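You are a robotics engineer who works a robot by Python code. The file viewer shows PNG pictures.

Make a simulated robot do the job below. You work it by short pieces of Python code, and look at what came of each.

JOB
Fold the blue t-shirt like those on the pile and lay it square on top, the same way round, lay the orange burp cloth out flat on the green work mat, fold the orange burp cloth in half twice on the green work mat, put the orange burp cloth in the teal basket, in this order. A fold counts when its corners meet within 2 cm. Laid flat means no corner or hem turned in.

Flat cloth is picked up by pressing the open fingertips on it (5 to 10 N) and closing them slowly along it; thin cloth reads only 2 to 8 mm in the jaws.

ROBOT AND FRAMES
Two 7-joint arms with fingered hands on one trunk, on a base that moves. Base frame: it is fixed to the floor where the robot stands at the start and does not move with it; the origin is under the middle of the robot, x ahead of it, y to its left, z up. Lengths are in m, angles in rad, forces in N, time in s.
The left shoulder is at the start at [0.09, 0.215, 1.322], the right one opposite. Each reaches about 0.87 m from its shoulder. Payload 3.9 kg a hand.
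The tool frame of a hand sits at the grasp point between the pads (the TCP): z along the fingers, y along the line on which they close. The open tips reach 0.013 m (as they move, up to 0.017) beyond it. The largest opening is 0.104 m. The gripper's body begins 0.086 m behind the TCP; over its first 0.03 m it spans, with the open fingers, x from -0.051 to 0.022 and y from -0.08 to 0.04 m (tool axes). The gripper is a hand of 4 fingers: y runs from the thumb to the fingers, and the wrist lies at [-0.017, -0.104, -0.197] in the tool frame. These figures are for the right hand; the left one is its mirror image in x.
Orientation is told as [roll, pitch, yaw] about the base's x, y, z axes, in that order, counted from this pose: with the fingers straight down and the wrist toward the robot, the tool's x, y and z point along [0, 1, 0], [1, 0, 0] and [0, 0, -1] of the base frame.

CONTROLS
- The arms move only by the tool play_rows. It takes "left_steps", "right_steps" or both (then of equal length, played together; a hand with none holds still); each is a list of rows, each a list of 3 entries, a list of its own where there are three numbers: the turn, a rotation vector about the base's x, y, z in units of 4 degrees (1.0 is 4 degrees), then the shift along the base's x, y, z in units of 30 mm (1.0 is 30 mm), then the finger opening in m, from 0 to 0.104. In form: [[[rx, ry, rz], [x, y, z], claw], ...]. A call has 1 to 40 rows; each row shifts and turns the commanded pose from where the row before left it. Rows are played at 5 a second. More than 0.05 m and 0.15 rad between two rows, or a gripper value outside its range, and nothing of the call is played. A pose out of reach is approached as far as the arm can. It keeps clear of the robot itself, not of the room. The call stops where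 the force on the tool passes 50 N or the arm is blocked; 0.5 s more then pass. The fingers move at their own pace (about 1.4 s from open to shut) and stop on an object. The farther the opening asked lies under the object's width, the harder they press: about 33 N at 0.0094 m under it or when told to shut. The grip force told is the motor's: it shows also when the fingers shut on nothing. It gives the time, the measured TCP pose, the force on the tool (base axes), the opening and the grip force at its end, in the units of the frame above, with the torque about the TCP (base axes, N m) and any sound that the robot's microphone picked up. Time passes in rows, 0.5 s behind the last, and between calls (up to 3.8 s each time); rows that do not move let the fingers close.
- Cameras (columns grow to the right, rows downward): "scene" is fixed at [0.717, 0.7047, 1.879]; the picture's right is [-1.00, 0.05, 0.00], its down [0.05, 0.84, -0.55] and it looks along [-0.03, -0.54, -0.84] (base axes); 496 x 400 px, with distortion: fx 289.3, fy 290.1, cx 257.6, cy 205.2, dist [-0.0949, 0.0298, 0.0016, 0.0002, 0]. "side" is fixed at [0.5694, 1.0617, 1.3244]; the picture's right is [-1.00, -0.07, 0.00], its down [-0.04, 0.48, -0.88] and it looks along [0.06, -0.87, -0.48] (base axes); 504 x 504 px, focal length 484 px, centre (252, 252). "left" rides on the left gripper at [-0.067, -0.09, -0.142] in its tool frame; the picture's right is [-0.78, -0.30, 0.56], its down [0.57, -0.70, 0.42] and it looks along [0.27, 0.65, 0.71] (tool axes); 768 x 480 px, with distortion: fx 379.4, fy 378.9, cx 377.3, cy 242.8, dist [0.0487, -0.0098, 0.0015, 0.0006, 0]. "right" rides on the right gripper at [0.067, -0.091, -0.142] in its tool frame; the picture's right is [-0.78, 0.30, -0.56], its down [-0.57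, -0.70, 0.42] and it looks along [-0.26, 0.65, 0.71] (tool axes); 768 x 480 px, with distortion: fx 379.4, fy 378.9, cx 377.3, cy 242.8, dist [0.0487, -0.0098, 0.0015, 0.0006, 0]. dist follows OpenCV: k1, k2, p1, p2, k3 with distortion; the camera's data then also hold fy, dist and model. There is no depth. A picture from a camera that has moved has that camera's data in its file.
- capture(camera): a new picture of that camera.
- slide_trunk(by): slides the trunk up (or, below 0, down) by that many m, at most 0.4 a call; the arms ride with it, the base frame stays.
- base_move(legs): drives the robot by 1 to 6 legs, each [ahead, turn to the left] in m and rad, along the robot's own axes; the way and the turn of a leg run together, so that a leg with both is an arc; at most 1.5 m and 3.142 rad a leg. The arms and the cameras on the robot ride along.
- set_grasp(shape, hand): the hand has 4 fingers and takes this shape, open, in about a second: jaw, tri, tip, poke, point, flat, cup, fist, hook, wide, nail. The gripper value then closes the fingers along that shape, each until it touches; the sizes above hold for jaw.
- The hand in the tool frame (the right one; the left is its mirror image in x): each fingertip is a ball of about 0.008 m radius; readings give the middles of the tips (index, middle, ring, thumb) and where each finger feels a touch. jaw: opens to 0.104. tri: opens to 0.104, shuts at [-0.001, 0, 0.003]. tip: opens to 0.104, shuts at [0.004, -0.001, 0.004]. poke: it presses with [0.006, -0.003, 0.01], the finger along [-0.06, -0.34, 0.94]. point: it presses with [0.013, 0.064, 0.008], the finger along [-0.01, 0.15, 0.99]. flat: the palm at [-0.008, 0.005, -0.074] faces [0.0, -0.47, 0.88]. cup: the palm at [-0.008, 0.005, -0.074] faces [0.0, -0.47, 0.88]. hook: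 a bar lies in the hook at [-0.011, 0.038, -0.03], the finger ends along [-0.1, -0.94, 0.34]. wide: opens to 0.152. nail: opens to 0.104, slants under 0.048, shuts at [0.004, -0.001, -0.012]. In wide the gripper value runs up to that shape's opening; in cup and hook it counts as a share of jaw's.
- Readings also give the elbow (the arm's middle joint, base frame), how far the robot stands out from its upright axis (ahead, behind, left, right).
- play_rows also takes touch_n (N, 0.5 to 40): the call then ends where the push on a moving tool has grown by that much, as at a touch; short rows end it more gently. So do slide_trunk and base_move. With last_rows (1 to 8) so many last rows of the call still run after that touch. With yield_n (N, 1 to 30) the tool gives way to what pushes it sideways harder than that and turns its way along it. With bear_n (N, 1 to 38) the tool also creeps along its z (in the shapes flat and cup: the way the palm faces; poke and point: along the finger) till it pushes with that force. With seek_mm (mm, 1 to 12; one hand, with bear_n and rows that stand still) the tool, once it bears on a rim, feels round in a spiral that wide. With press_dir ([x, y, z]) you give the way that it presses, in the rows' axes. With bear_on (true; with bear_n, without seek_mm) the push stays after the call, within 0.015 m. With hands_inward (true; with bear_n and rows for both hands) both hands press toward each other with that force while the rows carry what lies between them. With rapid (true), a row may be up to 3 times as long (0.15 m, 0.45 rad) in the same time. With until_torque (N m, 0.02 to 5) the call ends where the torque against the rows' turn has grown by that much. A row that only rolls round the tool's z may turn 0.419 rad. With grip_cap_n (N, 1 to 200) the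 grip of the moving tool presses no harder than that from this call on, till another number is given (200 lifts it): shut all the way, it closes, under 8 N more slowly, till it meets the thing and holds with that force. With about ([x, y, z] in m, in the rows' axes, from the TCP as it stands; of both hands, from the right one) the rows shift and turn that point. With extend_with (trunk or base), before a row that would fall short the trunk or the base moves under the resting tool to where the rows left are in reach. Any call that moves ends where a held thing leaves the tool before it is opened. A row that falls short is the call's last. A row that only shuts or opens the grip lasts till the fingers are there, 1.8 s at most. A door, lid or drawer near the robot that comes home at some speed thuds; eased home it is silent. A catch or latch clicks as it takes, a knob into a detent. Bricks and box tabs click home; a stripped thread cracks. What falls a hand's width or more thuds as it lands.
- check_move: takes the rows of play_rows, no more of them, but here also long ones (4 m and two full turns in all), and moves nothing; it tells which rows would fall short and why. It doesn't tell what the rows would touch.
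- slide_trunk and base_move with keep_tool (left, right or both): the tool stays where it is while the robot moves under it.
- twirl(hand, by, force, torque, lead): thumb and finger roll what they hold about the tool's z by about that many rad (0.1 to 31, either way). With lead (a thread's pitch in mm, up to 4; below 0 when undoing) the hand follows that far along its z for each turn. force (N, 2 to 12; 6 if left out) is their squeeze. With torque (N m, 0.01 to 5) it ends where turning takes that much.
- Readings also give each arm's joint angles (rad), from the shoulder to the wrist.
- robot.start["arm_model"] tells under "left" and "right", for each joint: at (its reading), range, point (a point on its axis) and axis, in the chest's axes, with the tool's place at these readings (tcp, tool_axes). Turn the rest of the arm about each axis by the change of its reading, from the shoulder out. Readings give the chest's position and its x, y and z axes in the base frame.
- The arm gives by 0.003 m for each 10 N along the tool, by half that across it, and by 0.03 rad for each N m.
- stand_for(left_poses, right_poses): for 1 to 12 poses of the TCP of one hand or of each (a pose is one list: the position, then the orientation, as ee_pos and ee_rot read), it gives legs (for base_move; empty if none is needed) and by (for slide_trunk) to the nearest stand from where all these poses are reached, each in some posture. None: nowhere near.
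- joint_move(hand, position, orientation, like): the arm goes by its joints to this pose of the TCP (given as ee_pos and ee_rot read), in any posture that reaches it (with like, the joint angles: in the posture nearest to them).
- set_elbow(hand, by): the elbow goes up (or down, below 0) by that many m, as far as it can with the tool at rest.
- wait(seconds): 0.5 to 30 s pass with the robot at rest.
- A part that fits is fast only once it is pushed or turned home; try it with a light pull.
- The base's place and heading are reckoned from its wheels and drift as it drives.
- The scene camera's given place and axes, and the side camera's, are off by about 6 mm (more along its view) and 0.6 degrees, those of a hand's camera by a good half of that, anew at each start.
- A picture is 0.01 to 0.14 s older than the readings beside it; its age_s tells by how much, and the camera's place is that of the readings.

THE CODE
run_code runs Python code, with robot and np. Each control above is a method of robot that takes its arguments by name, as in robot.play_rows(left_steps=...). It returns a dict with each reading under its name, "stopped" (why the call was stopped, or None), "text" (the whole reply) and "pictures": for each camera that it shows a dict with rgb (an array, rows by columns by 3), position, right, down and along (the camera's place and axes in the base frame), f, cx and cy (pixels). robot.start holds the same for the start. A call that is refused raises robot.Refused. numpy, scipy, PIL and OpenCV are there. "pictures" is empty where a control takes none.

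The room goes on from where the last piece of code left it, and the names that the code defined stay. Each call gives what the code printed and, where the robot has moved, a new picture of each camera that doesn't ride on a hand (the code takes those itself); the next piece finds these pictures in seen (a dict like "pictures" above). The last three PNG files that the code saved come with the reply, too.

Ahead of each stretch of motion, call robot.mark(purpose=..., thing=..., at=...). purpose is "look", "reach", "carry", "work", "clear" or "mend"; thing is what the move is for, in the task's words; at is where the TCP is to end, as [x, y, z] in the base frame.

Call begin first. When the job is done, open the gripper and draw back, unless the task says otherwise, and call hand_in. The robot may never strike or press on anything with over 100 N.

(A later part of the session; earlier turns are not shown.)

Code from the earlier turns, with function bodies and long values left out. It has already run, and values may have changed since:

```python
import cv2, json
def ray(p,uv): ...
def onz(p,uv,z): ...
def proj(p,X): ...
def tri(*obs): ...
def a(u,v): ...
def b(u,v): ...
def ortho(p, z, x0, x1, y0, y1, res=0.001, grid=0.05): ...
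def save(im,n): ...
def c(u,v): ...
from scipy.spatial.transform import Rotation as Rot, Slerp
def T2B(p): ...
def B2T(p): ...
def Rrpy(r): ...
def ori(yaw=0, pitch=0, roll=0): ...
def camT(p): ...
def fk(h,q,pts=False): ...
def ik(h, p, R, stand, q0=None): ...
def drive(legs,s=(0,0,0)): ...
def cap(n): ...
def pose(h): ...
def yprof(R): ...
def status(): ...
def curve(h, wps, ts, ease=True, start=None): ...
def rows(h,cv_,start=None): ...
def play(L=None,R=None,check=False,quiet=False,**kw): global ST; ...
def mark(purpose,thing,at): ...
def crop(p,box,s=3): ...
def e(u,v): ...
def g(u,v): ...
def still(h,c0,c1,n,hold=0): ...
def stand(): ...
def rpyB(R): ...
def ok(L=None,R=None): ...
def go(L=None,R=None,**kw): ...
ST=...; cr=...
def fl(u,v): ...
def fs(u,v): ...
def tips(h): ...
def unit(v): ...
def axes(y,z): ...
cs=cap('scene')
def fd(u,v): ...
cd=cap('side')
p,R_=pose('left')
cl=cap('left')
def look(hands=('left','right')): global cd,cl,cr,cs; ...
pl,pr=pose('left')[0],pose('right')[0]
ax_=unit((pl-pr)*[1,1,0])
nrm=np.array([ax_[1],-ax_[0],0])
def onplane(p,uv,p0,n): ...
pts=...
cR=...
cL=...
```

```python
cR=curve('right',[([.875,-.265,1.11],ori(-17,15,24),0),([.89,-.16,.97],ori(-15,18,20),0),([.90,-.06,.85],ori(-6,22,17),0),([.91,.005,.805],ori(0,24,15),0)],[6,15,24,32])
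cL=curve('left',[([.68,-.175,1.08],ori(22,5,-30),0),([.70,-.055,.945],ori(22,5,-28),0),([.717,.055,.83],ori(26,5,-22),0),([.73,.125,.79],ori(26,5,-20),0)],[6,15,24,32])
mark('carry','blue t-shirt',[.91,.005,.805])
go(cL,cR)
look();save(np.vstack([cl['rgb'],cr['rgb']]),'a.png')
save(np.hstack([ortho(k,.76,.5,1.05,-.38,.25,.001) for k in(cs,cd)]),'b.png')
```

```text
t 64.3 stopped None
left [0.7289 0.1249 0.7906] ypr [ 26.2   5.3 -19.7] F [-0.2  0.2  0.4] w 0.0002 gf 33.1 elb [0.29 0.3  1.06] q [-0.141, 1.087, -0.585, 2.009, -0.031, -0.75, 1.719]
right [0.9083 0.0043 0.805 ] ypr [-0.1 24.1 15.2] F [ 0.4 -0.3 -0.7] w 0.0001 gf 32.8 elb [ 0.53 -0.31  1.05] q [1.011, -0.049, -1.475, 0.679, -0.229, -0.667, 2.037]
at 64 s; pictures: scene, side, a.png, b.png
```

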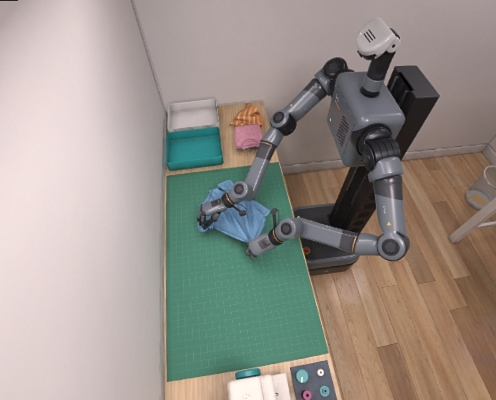

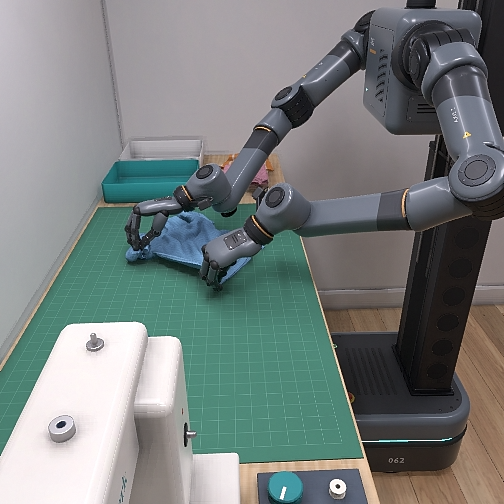

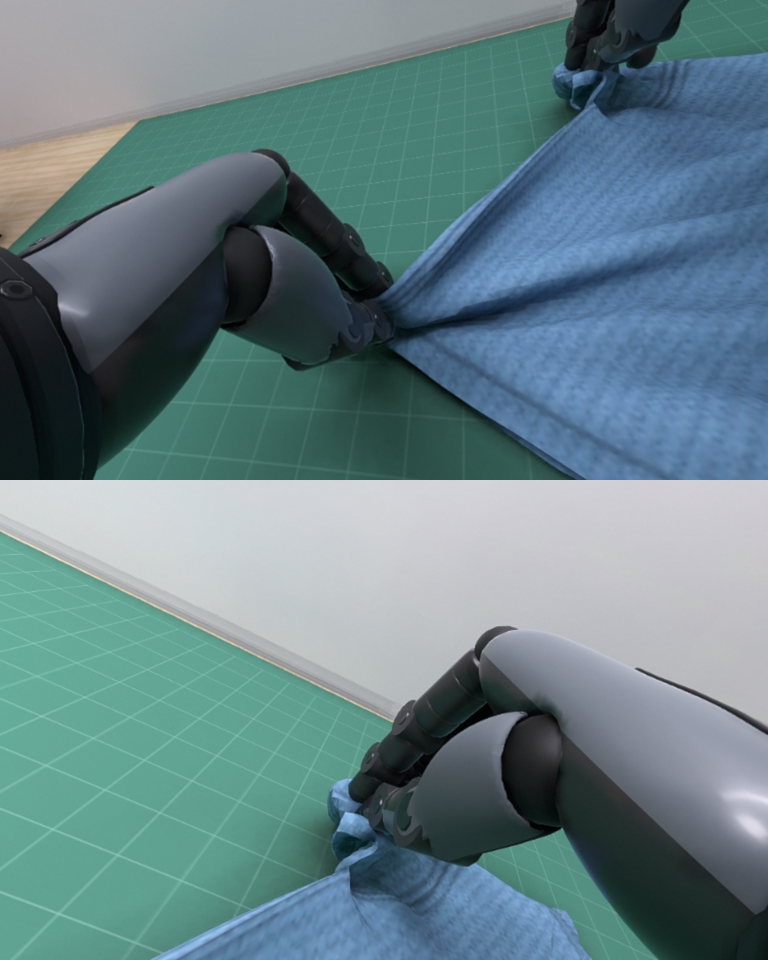

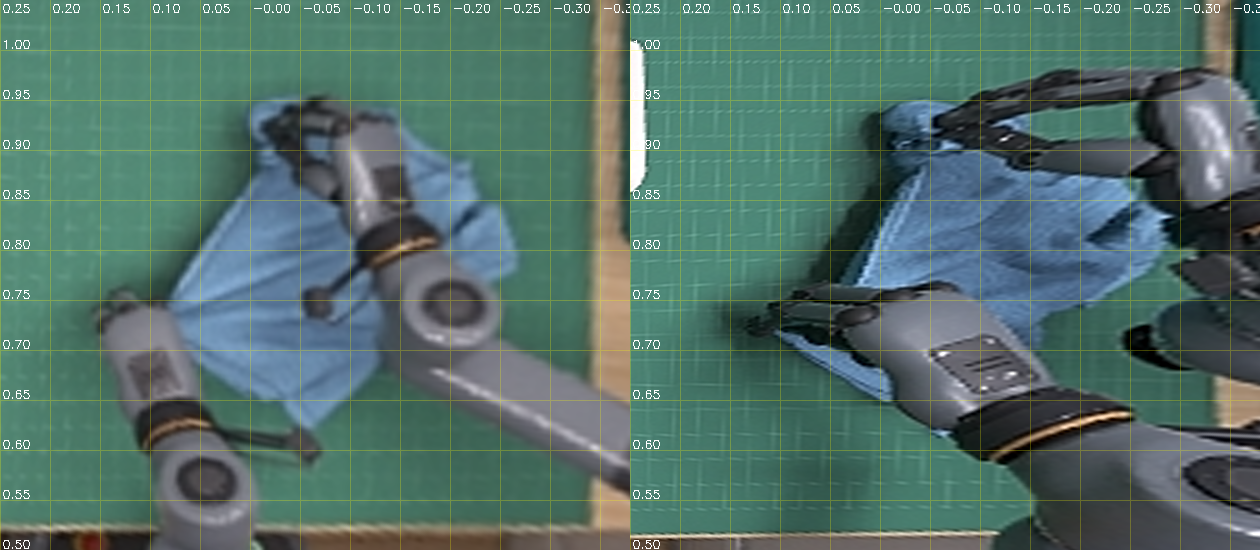

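```python
save(crop(cs,(190,170,290,260),11),'a.png');save(crop(cd,(115,190,265,300),8),'b.png')
save(np.hstack([ortho(k,.765,.55,1.0,-.33,.2,.0008) for k in(cl,cr)]),'c.png')
```

```text
at 64 s; pictures: a.png, b.png, c.png
```

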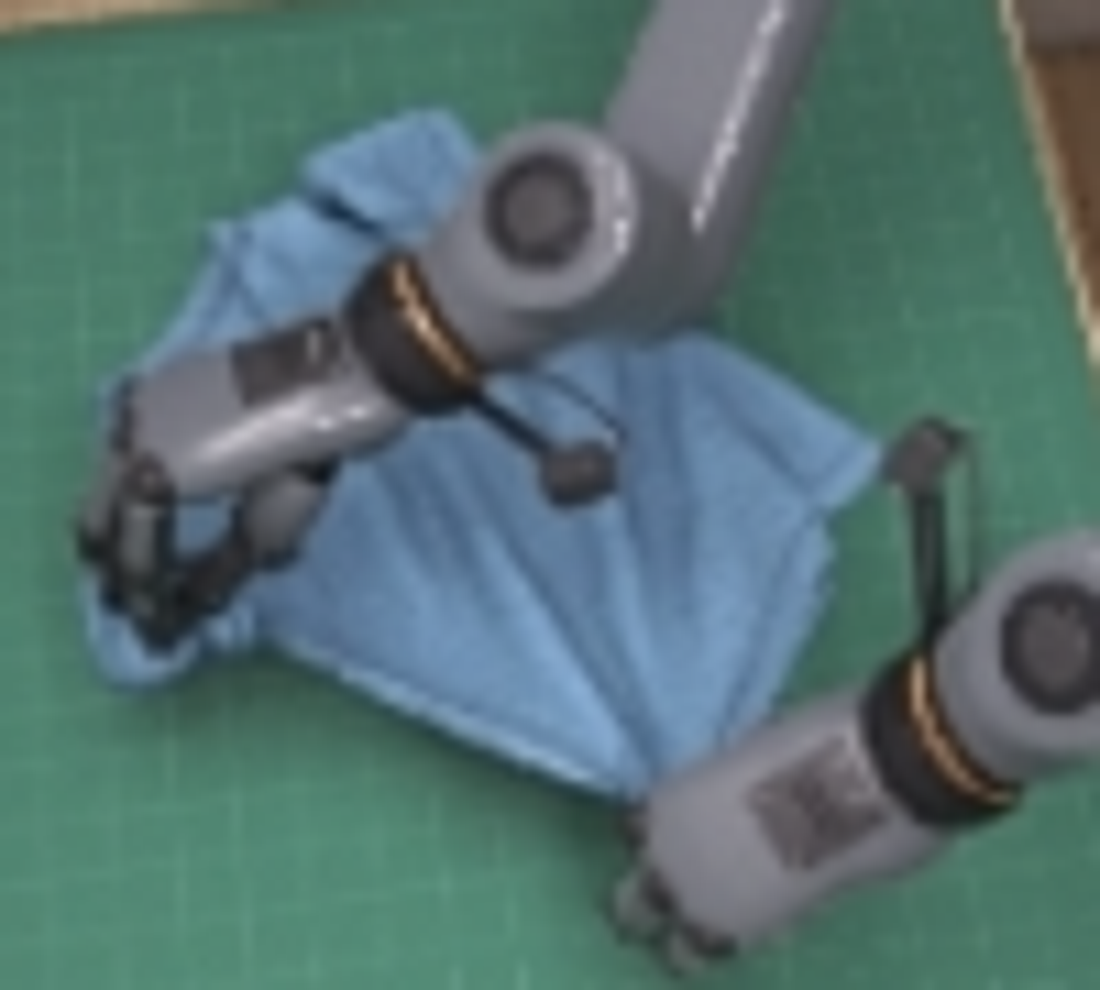

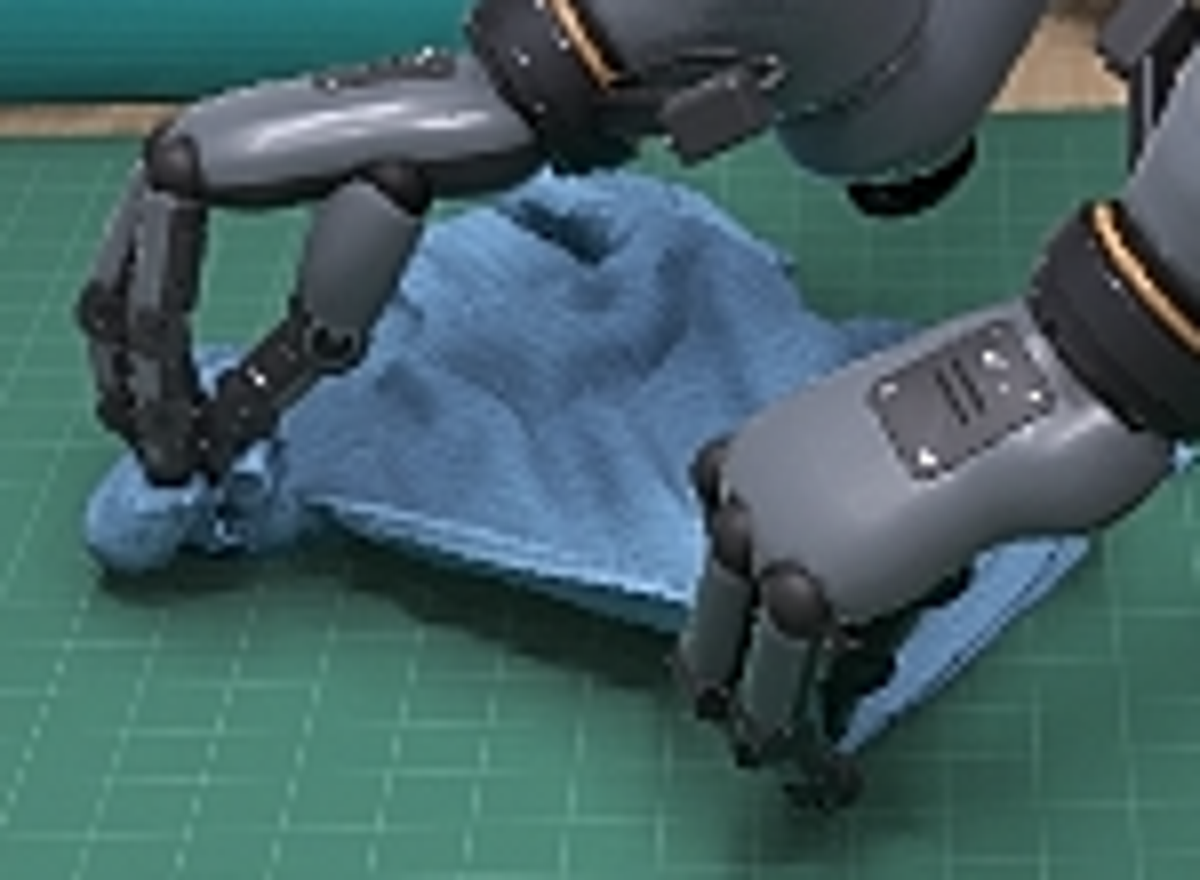

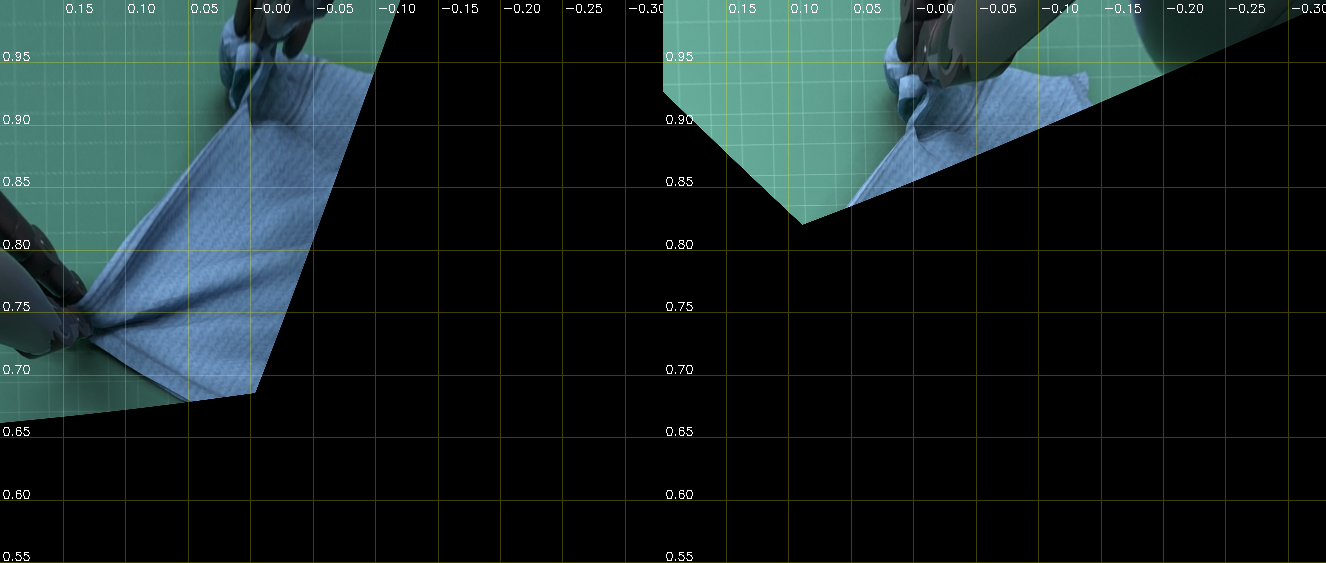

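```python
mark('clear','blue t-shirt',[.91,.005,.87])
cR=curve('right',[([.908,.008,.795],None,.02),([.908,.008,.80],None,.06),([.90,-.01,.88],ori(3,20,12),.07),([.78,-.29,.96],ori(10,5,0),.07)],[2,5,9,21])
cL=curve('left',[([.729,.127,.782],None,.02),([.729,.127,.787],None,.06),([.72,.125,.87],ori(18,5,-15),.07),([.59,.0,.95],ori(-35,5,0),.07)],[2,5,9,21])
go(cL,cR)
look();save(np.vstack([cl['rgb'],cr['rgb']]),'a.png')
save(np.hstack([ortho(k,.765,.52,1.03,-.35,.2,.0008) for k in(cs,cd)]),'b.png')
save(np.hstack([ortho(k,.765,.52,1.03,-.35,.2,.0008) for k in(cl,cr)]),'c.png')
```

```text
t 69.8 stopped None
left [ 0.5902 -0.0015  0.9511] ypr [-35.    5.   -0.1] F [-0.7  0.4  0.9] w 0.0706 gf 0.1 elb [0.37 0.25 1.41] q [-0.335, 2.414, -0.243, 2.513, -0.705, -0.218, 2.566]
right [ 0.7799 -0.2886  0.9612] ypr [10.1  5.   0. ] F [ 0.3  0.2 -0.3] w 0.0691 gf 0.1 elb [ 0.48 -0.61  1.22] q [1.194, 1.239, -1.466, 2.215, 0.6, -0.998, 1.401]
at 70 s; pictures: scene, side, a.png, b.png, c.png
```

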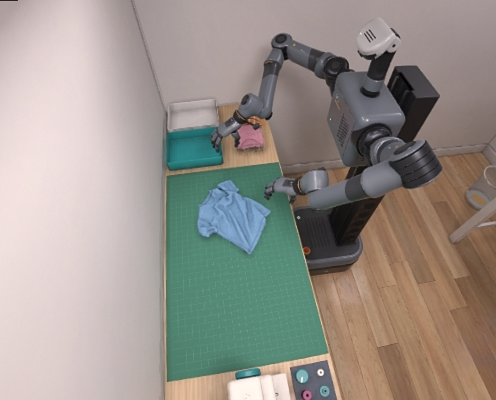

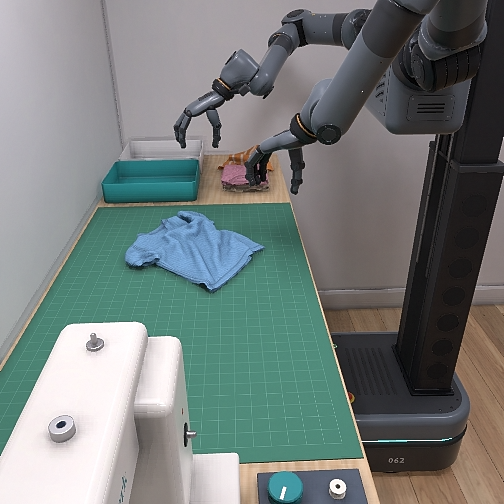

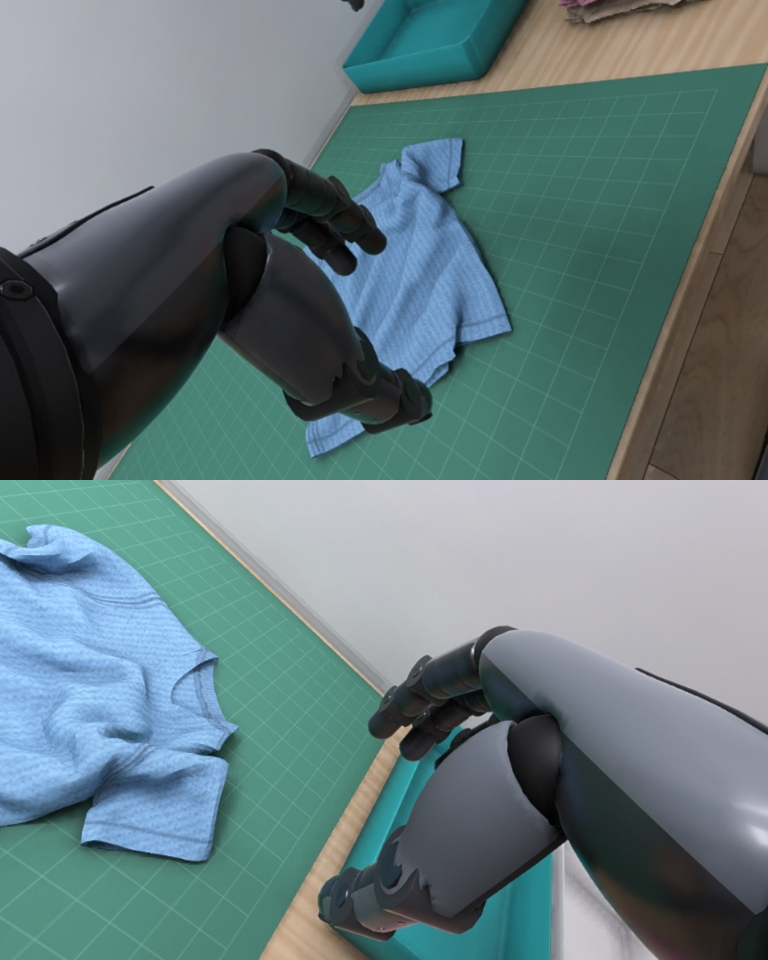

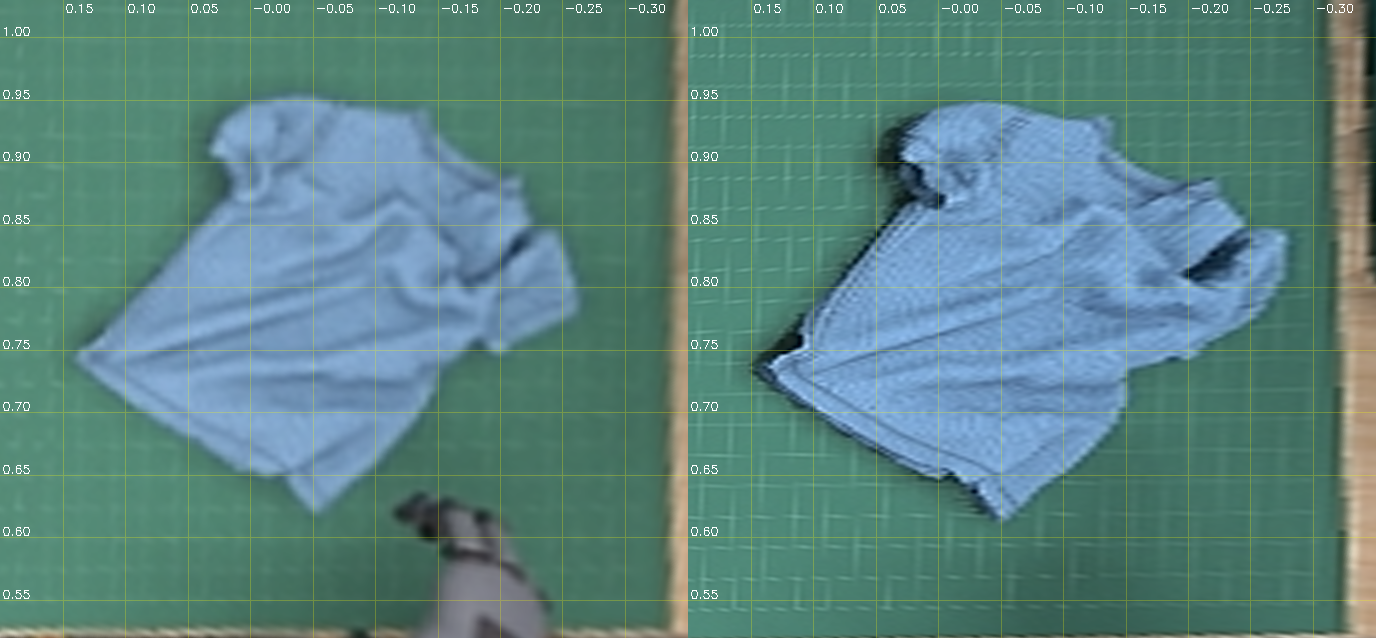

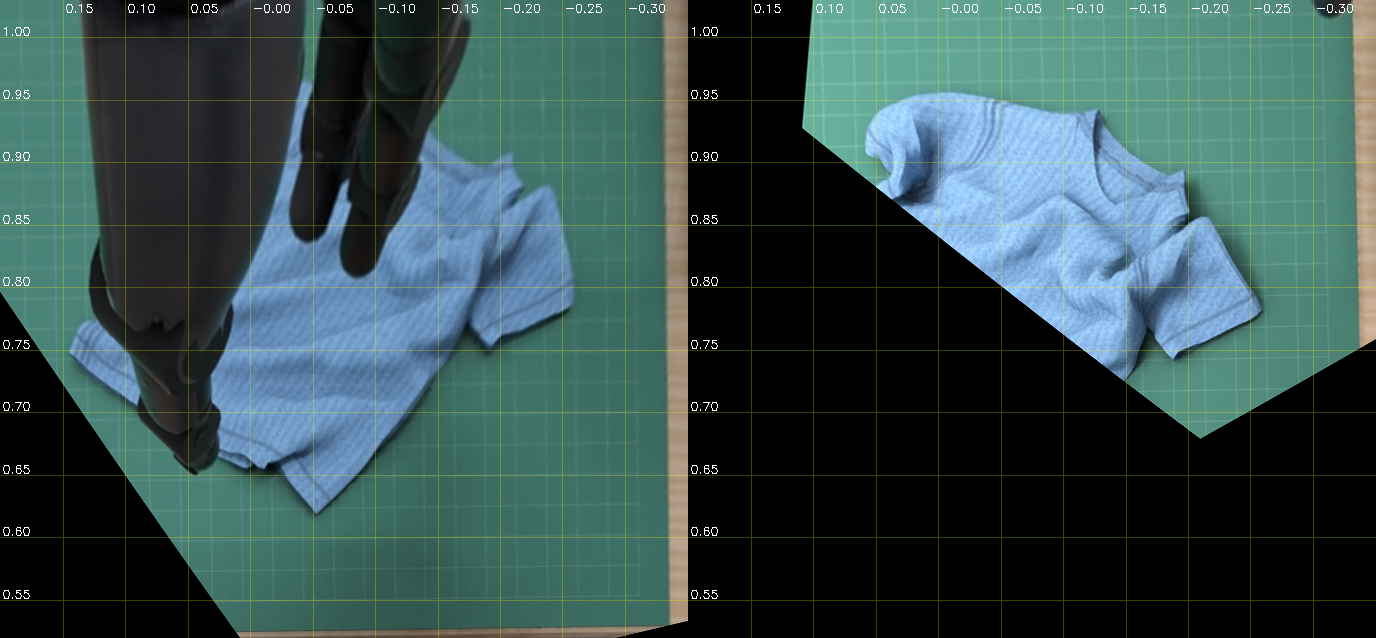

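```python
save(crop(cr,(110,140,270,310),7),'a.png')
save(crop(cr,(0,30,280,400),3),'b.png')
save(np.hstack([crop(cd,(140,205,215,255),9),crop(cl,(340,125,480,215),5)]),'c.png')
V1=(cl,cr,cd,cs)
```

```text
at 70 s; pictures: a.png, b.png, c.png
```

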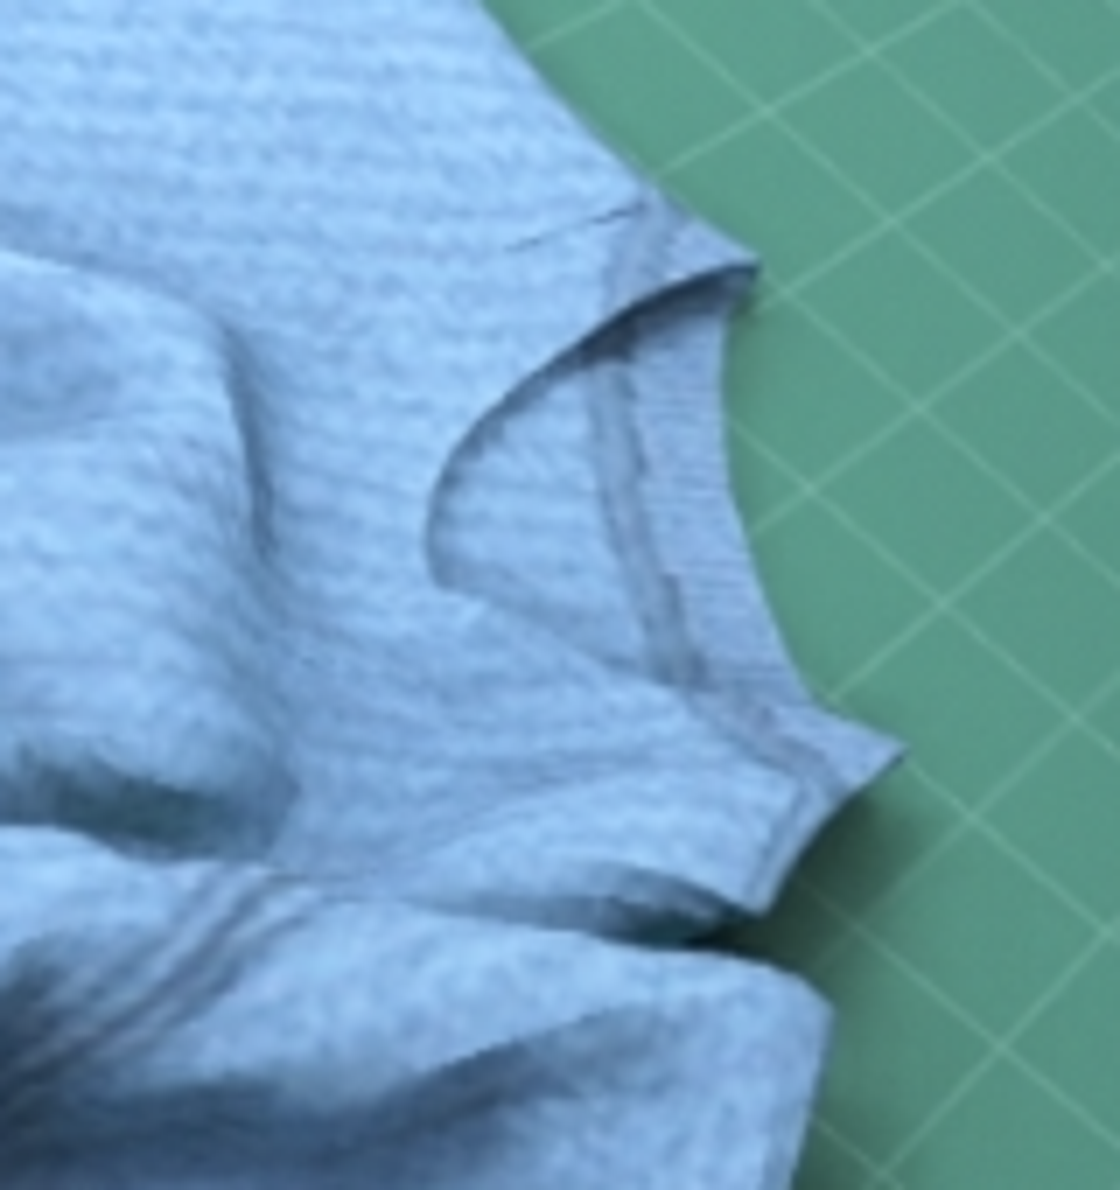

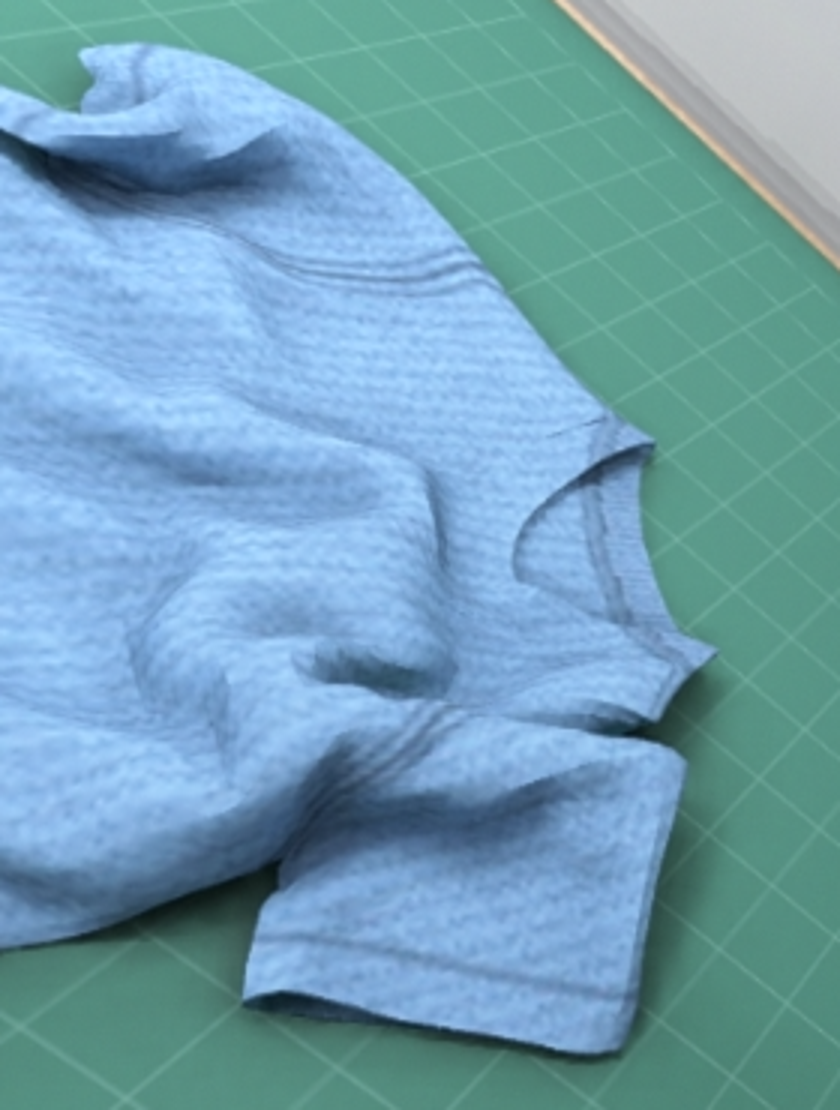

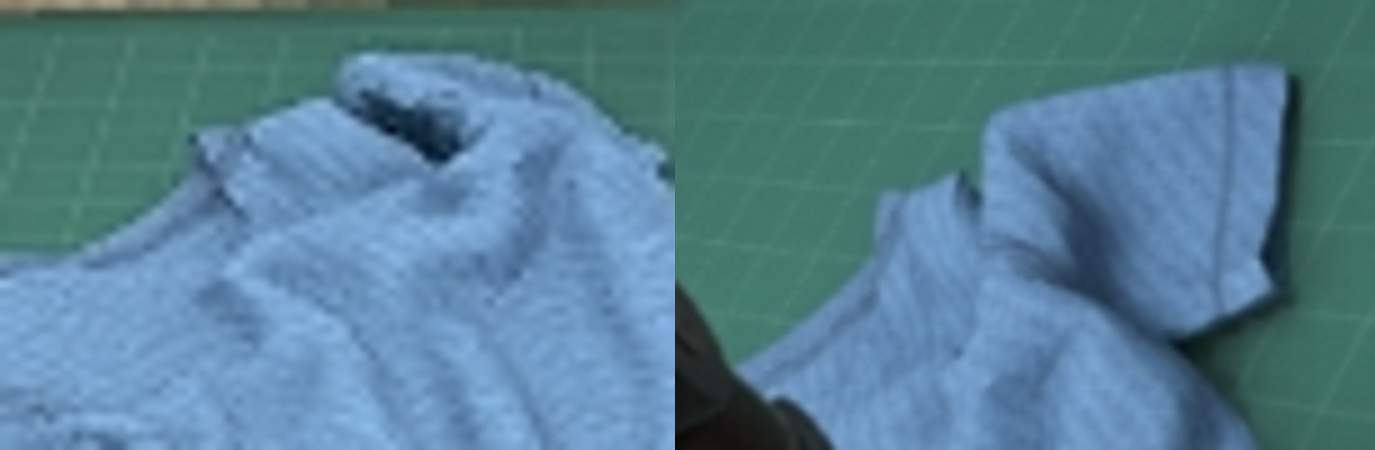

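```python
print('hemB',tri((cl,(511,331)),(cd,(264.5,247.5))))
print('cuff top',tri((cl,(463,138)),(cr,(207,380))),'cuff low',tri((cl,(460,184)),(cr,(81,364))))
def hd(a): return np.array([np.cos(np.radians(a)),np.sin(np.radians(a)),0])
gR=np.array([.779,-.256,0])+hd(117)*.02+hd(27)*.017
gL=np.array([.619,-.053,0])+hd(-41)*.018+hd(49)*.015
print(gR,gL)
cR=curve('right',[(gR+[0,0,.825],ori(27,0),.04)],[16])
cL=curve('left',[(gL+[0,0,.825],ori(40,0),.036)],[16])
play(cL,cR,check=True)
for q0 in(ST['left_joint angles'],[.2,.8,-.6,2.1,0,-1,1.5]): print(ik('left',gL+[0,0,.775],ori(40,0),stand(),np.array(q0)))
```

```text
hemB (array([ 0.6157, -0.0506,  0.7647]), [array([2.9, 2.8]), array([-1.1, -0.7])])
cuff top (array([ 0.7835, -0.2587,  0.7646]), [array([ 1. , -0.3]), array([ 0.2, -1.7])]) cuff low (array([ 0.7431, -0.1877,  0.7708]), [array([ 2.2, -0.6]), array([ 0.8, -4. ])])
[ 0.7851 -0.2305  0.    ] [ 0.6424 -0.0535  0.    ]
left_steps 16 max step 0.013621233909930206 max turn 0.12223266113828088
right_steps 16 max step 0.013817556093840402 max turn 0.02872304487679343
left hand would fall short: row 4, 5, 6, 7, 10, 11, 12, 13, 14, 15 (row 4: joint 2, 4 at its end (1 is at the shoulder); short by 0.004 m and 0.052 rad; another posture of the arm reaches the last pose; with extend_with the robot looks for a place from which the rows are in reach)
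left fingertips at the last pose, as now bent (base frame): [[0.681, 0.039, 0.82], [0.666, 0.055, 0.82], [0.65, 0.071, 0.823], [0.614, -0.015, 0.821]]
right fingertips at the last pose, as now bent (base frame): [[0.835, -0.113, 0.821], [0.848, -0.131, 0.821], [0.86, -0.15, 0.825], [0.769, -0.17, 0.822]]
(np.float64(0.1335), array([-1.1 ,  2.52,  0.45,  2.46,  0.5 , -0.78,  2.69]))
(np.float64(0.0), array([ 0.08,  0.48, -0.97,  2.  , -0.31, -1.75,  1.7 ]))
at 70 s; pictures: scene, side
```

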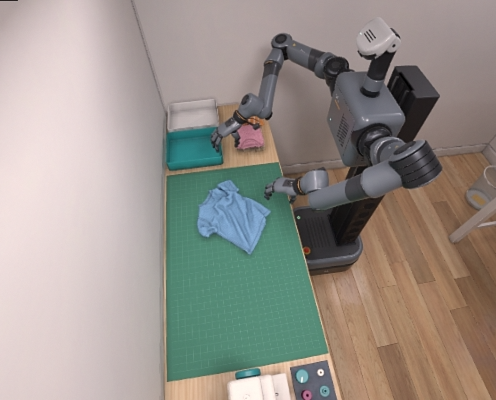

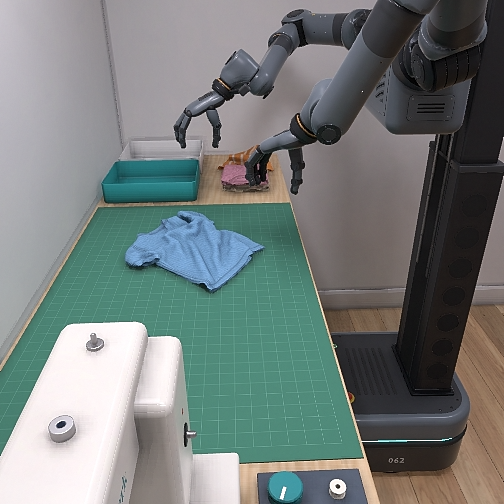

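```python
tp=gL+[0,0,.875];tR=ori(40,0)
e_,q=ik('left',tp,tR,stand(),np.array([.3,.6,-.97,2.1,-.2,-1.7,1.7]));print(e_,q)
mark('reach','blue t-shirt',gL+[0,0,.78])
ST=robot.joint_move(hand='left',position=T2B(tp).tolist(),orientation=rpyB(tR),like=q.tolist());status()
cR=curve('right',[(gR+[0,0,.83],ori(27,0),.04)],[9])
cL=curve('left',[(gL+[0,0,.83],ori(40,0),.036)],[9])
go(cL,cR)
look();save(np.vstack([cl['rgb'],cr['rgb']]),'a.png')
def overlay(p,z,box,res,pts=(),grid=.02):
    im=ortho(p,z,*box,res,grid)
    for q_ in pts: cv2.circle(im,(int((box[3]-q_[1])/res),int((box[1]-q_[0])/res)),int(.008/res),(255,0,0),1)
    return im
save(np.hstack([overlay(cl,.767,(.56,.74,-.15,.03),.0003,tips('left')),overlay(cr,.768,(.70,.88,-.32,-.14),.0003,tips('right'))]),'b.png')
```

```text
0.0 [ 0.06  0.3  -0.82  2.18 -0.44 -1.96  1.39]
Traceback (most recent call last):
  File "code31", line 5, in <module>
    ST=robot.joint_move(hand='left',position=T2B(tp).tolist(),orientation=rpyB(tR),like=q.tolist());status()
Refused: it found no way there; nothing moved
at 70 s; pictures: scene, side
```

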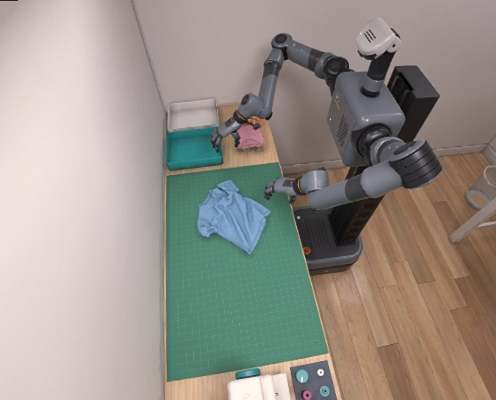

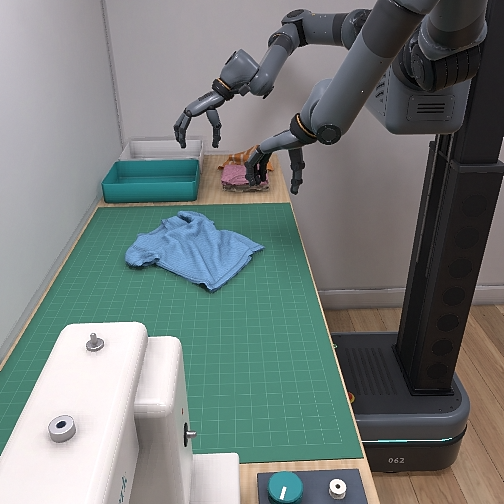

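```python
for wp in ([.68,-.01,.91],[.72,-.03,.90],[.66,-.05,.86]):
  for yw in(40,25):
    cL=curve('left',[(wp,ori(-10,3),.05),(gL+[0,0,.83],ori(yw,0),.036),(gL+[0,0,.775],None,None)],[7,16,19])
    print(wp,yw,ok(cL))
```

```text
left hand would fall short: row 10, 11, 12, 13, 14, 15, 16, 17, 18, 19 (row 10: joint 1, 2 at its end (1 is at the shoulder); short by 0.011 m and 0.122 rad; another posture of the arm reaches the last pose; with extend_with the robot looks for a place from which the rows are in reach)
left fingertips at the last pose, as now bent (base frame): [[0.681, 0.04, 0.77], [0.666, 0.056, 0.77], [0.65, 0.071, 0.773], [0.614, -0.015, 0.771]]
[0.68, -0.01, 0.91] 40 False
left hand would fall short: row 10, 11, 12, 13, 14, 15, 16, 17, 18, 19 (row 10: joint 1, 2 at its end (1 is at the shoulder); short by 0.011 m and 0.087 rad; another posture of the arm reaches the last pose; with extend_with the robot looks for a place from which the rows are in reach)
left fingertips at the last pose, as now bent (base frame): [[0.686, 0.029, 0.77], [0.675, 0.049, 0.77], [0.664, 0.067, 0.773], [0.606, -0.006, 0.771]]
[0.68, -0.01, 0.91] 25 False
left hand would fall short: row 7, 8, 9, 10, 11, 12, 13, 14, 15, 16, 17, 18, 19 (row 7: joint 1, 2 at its end (1 is at the shoulder); short by 0.009 m and 0.052 rad; another posture of the arm reaches the last pose; with extend_with the robot looks for a place from which the rows are in reach)
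left fingertips at the last pose, as now bent (base frame): [[0.681, 0.039, 0.77], [0.666, 0.055, 0.77], [0.65, 0.071, 0.773], [0.614, -0.015, 0.771]]
[0.72, -0.03, 0.9] 40 False
left hand would fall short: row 7, 8, 9, 10, 11, 12, 13, 14, 15, 16, 17, 18, 19 (row 7: joint 1, 2 at its end (1 is at the shoulder); short by 0.009 m and 0.052 rad; another posture of the arm reaches the last pose; with extend_with the robot looks for a place from which the rows are in reach)
left fingertips at the last pose, as now bent (base frame): [[0.686, 0.029, 0.77], [0.675, 0.048, 0.77], [0.664, 0.067, 0.773], [0.607, -0.006, 0.771]]
[0.72, -0.03, 0.9] 25 False
left hand would fall short: row 6, 7, 8, 9, 10, 11, 12, 13, 14, 15, 16, 17, 18, 19 (row 6: joint 1, 2 at its end (1 is at the shoulder); short by 0.02 m and 0.087 rad; another posture of the arm reaches the last pose; with extend_with the robot looks for a place from which the rows are in reach)
left fingertips at the last pose, as now bent (base frame): [[0.681, 0.04, 0.77], [0.666, 0.056, 0.77], [0.65, 0.071, 0.773], [0.614, -0.015, 0.771]]
[0.66, -0.05, 0.86] 40 False
left hand would fall short: row 6, 7, 8, 9, 10, 11, 12, 13, 14, 15, 16, 17, 18, 19 (row 6: joint 1, 2 at its end (1 is at the shoulder); short by 0.02 m and 0.087 rad; another posture of the arm reaches the last pose; with extend_with the robot looks for a place from which the rows are in reach)
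left fingertips at the last pose, as now bent (base frame): [[0.686, 0.029, 0.77], [0.675, 0.049, 0.77], [0.664, 0.067, 0.773], [0.607, -0.006, 0.771]]
[0.66, -0.05, 0.86] 25 False
at 70 s; pictures: scene, side
```

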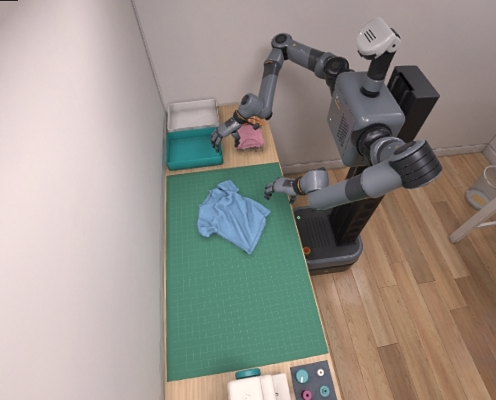

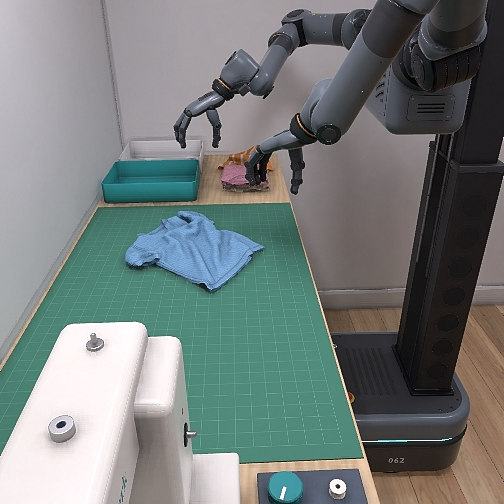

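```python
ST=robot.set_elbow(hand='left',by=-.38);status()
cR=curve('right',[(gR+[0,0,.83],ori(27,0),.04)],[16])
cL=curve('left',[(gL+[0,0,.83],ori(38,0),.036)],[16])
print(ok(cL,cR))
```

```text
t 70.2 stopped None
left [ 0.5903 -0.0018  0.9512] ypr [-35.    4.8  -0.2] F [ 0.7 -0.7 -0.2] w 0.0706 gf 0.1 elb [0.37 0.25 1.41] q [-0.335, 2.412, -0.243, 2.513, -0.705, -0.218, 2.564]
right [ 0.7793 -0.2899  0.9609] ypr [9.9 5.1 0. ] F [ 0.  -0.7  0.1] w 0.0691 gf 0.1 elb [ 0.48 -0.62  1.22] q [1.194, 1.241, -1.466, 2.215, 0.6, -0.997, 1.401]
left hand would fall short: row 4, 5, 6, 7, 9, 12, 13, 14, 15 (row 4: joint 2, 4 at its end (1 is at the shoulder); short by 0.008 m and 0.087 rad; another posture of the arm reaches the last pose; with extend_with the robot looks for a place from which the rows are in reach)
left fingertips at the last pose, as now bent (base frame): [[0.681, 0.038, 0.825], [0.667, 0.055, 0.825], [0.652, 0.071, 0.828], [0.612, -0.014, 0.826]]
right fingertips at the last pose, as now bent (base frame): [[0.835, -0.112, 0.826], [0.848, -0.13, 0.826], [0.86, -0.148, 0.83], [0.769, -0.168, 0.827]]
False
at 70 s; pictures: scene, side
```

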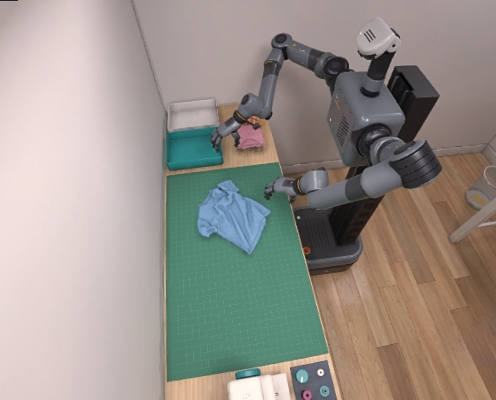

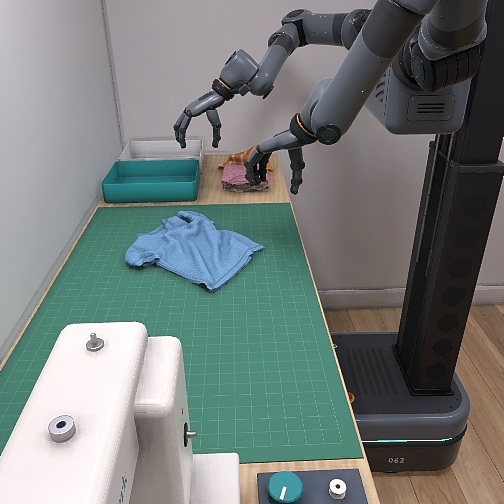

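```python
def swing(h,p,R_,q,sgn=-1,n=60):
    st=stand();e_,q=ik(h,p,R_,st,np.array(q));out=[]
    Rc=Rot.from_euler('z',st[2]).as_matrix();pc=Rc.T@(np.array(p)-[st[0],st[1],st[3]]);Rr=Rc.T@R_
    def f(q):
        a_,b_=fk(h,q);return np.r_[a_-pc,.2*Rot.from_matrix(b_@Rr.T).as_rotvec()]
    prev=None
    for i in range(n):
        J=np.stack([(f(q+1e-5*np.eye(7)[k])-f(q))/1e-5 for k in range(7)],1)
        nv=np.linalg.svd(J)[2][-1]
        if prev is None: nv*=np.sign((fk(h,q+.01*nv,True)[2][3,2]-fk(h,q,True)[2][3,2]))*sgn
        else: nv*=np.sign(nv@prev)
        prev=nv;q=q+.08*nv-np.linalg.pinv(J)@f(q)
        if i%6==0: print(q.round(2),(fk(h,q,True)[2][3]+[st[0],st[1],st[3]]).round(2))
swing('left',[.66,-.04,.86],ori(-30,3),ST['left_joint angles'])
print(ok(curve('left',[([.66,-.04,.86],ori(-30,3),.045)],[7])))
```

```text
[-1.24  2.61  0.53  2.18 -0.28 -0.45  2.3 ] [0.47 0.23 1.32]
[-1.44  2.49  0.72  2.2  -0.11 -0.48  1.98] [0.45 0.26 1.29]
[-1.7   2.41  0.98  2.21  0.02 -0.53  1.71] [0.44 0.28 1.26]
[-1.99  2.38  1.27  2.22  0.11 -0.58  1.49] [0.42 0.3  1.23]
[-2.3   2.38  1.57  2.24  0.17 -0.63  1.3 ] [0.4  0.31 1.2 ]
[-2.61  2.43  1.87  2.25  0.22 -0.7   1.11] [0.38 0.31 1.17]
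[-2.89  2.53  2.16  2.27  0.27 -0.78  0.89] [0.35 0.3  1.13]
[-3.13  2.71  2.4   2.29  0.3  -0.89  0.64] [0.31 0.28 1.08]
[-3.3   2.98  2.58  2.31  0.3  -1.02  0.36] [0.27 0.23 1.03]
[-3.41  3.29  2.71  2.31  0.26 -1.15  0.06] [0.24 0.16 0.98]
left hand would fall short: row 6, 7 (row 6: joint 1, 2 at its end (1 is at the shoulder); short by 0.01 m and 0.0 rad; another posture of the arm reaches the last pose; with extend_with the robot looks for a place from which the rows are in reach)
left fingertips at the last pose, as now bent (base frame): [[0.694, 0.006, 0.857], [0.704, 0.025, 0.857], [0.713, 0.045, 0.86], [0.62, 0.05, 0.854]]
False
at 70 s; pictures: scene, side
```

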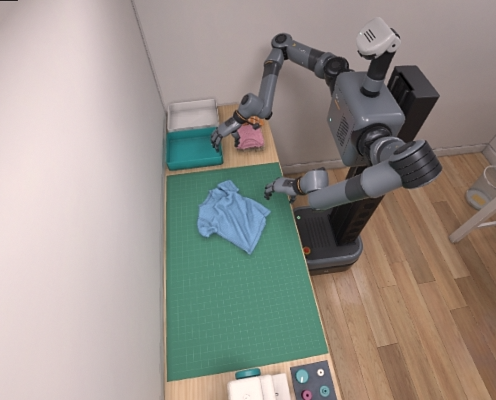

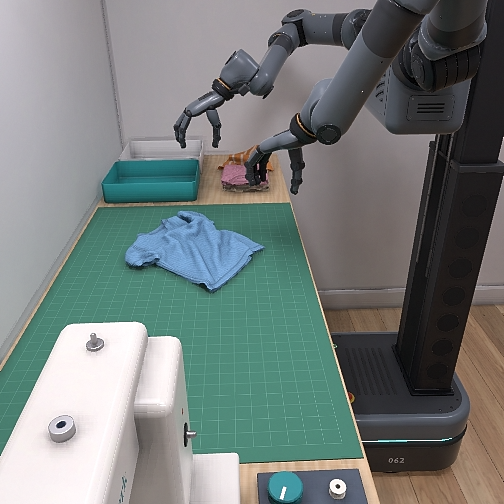

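```python
def fkT(h,q):
    st=stand();Rc=Rot.from_euler('z',st[2]).as_matrix();a_,b_,PP=fk(h,q,True);o=np.array([st[0],st[1],st[3]])
    return Rc@a_+o,Rc@b_,PP@Rc.T+o
q0=np.array(ST['left_joint angles'])
cands=[([.642,-.053,.875],ori(38,0)),([.65,-.04,.89],ori(10,0)),([.65,-.03,.90],ori(-10,0)),([.66,0,.92],ori(-30,5)),([.68,.05,.92],ori(0,0))]
for tp,tR in cands:
  for qq in([.3,.6,-.97,2.1,-.2,-1.7,1.7],[.6,.9,-1.3,2.3,.2,-1.4,1.9]):
    e_,q=ik('left',tp,tR,stand(),np.array(qq))
    path=np.array([fkT('left',q0+(q-q0)*s)[0] for s in np.linspace(0,1,11)])
    print(tp,e_,q,'min z',path[:,2].min().round(3),'mid',path[5].round(2))
```

```text
[0.642, -0.053, 0.875] 0.0 [ 0.09  0.37 -0.84  2.21 -0.37 -1.96  1.43] min z 0.878 mid [0.74 0.11 1.  ]
[0.642, -0.053, 0.875] 0.0 [ 0.66  0.88 -1.29  2.36  0.3  -1.95  2.13] min z 0.877 mid [0.75 0.1  1.  ]
[0.65, -0.04, 0.89] 0.0 [ 0.22  0.86 -0.89  2.43  0.06 -1.63  1.35] min z 0.891 mid [0.72 0.07 1.  ]
[0.65, -0.04, 0.89] 0.0 [ 0.44  1.06 -1.09  2.46  0.18 -1.57  1.58] min z 0.889 mid [0.72 0.07 1.  ]
[0.65, -0.03, 0.9] 0.0 [-0.04  0.68 -0.58  2.46  0.13 -1.47  0.72] min z 0.9 mid [0.72 0.06 1.  ]
[0.65, -0.03, 0.9] 0.0001 [-0.04  0.68 -0.58  2.46  0.13 -1.47  0.72] min z 0.9 mid [0.72 0.06 1.  ]
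[0.66, 0, 0.92] 0.0001 [-0.18  0.09 -0.18  2.46  0.29 -1.57 -0.23] min z 0.918 mid [0.74 0.09 1.04]
[0.66, 0, 0.92] 0.0001 [-0.18  0.1  -0.18  2.46  0.29 -1.57 -0.23] min z 0.917 mid [0.74 0.09 1.04]
[0.68, 0.05, 0.92] 0.0 [-0.02  1.05 -0.42  2.46  0.38 -1.35  0.98] min z 0.921 mid [0.73 0.07 1.03]
[0.68, 0.05, 0.92] 0.0001 [-0.02  1.05 -0.43  2.46  0.38 -1.35  0.99] min z 0.918 mid [0.73 0.07 1.02]
at 70 s; pictures: none, as the robot has not moved
```

```python
tp,tR=[.65,-.04,.89],ori(10,0)
mark('reach','blue t-shirt',gL+[0,0,.78])
ST=robot.joint_move(hand='left',position=T2B(tp).tolist(),orientation=rpyB(tR),like=[.22,.86,-.89,2.43,.06,-1.63,1.35]);status()
cR=curve('right',[(gR+[0,0,.83],ori(27,0),.04)],[9])
cL=curve('left',[(gL+[0,0,.83],ori(38,0),.036)],[9])
def overlay(p,z,box,res,pts=(),grid=.02):
    im=ortho(p,z,*box,res,grid)
    for q_ in pts: cv2.circle(im,(int((box[3]-q_[1])/res),int((box[1]-q_[0])/res)),int(.008/res),(255,0,0),1)
    return im
go(cL,cR)
look();save(np.vstack([cl['rgb'],cr['rgb']]),'a.png')
save(np.hstack([overlay(cl,.767,(.56,.74,-.15,.03),.0003,tips('left')),overlay(cr,.768,(.70,.88,-.32,-.14),.0003,tips('right'))]),'b.png')
```

```text
Traceback (most recent call last):
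  File "code36", line 4, in <module>
    ST=robot.joint_move(hand='left',position=T2B(tp).tolist(),orientation=rpyB(tR),like=[.22,.86,-.89,2.43,.06,-1.63,1.35]);status()
Refused: it found no way there; nothing moved
at 70 s; pictures: scene, side
```

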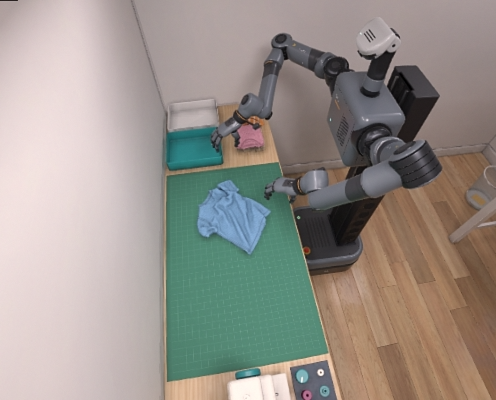

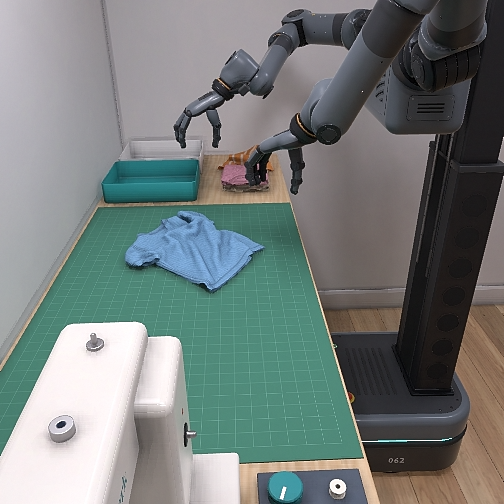

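```python
done=False
for tp,tR in [([.68,-.04,.87],ori(15,0)),([.70,-.02,.88],ori(0,0)),([.72,.02,.90],ori(0,0)),([.74,.06,.92],ori(-10,0))]:
    e_,q=ik('left',tp,tR,stand(),np.array([.3,.9,-.8,2.1,.1,-1.4,1.3]));print(tp,e_,q)
    try:
        ST=robot.joint_move(hand='left',position=T2B(tp).tolist(),orientation=rpyB(tR),like=q.tolist());status();done=True;break
    except robot.Refused as ex: print(ex)
```

```text
[0.68, -0.04, 0.87] 0.0 [ 0.26  0.79 -0.9   2.29  0.05 -1.63  1.39]
t 73.7 stopped None
left [ 0.6791 -0.0402  0.8689] ypr [15.  -0.1  0.2] F [ 0.8 -0.3  0.1] w 0.0706 gf 0.0 elb [0.38 0.23 0.99] q [0.237, 0.759, -0.876, 2.281, 0.021, -1.634, 1.36]
right [ 0.7795 -0.2899  0.9604] ypr [9.9 5.1 0. ] F [ 0.1 -0.5 -0.8] w 0.0691 gf 0.1 elb [ 0.48 -0.62  1.22] q [1.192, 1.239, -1.468, 2.213, 0.597, -0.997, 1.403]
at 74 s; pictures: scene, side
```

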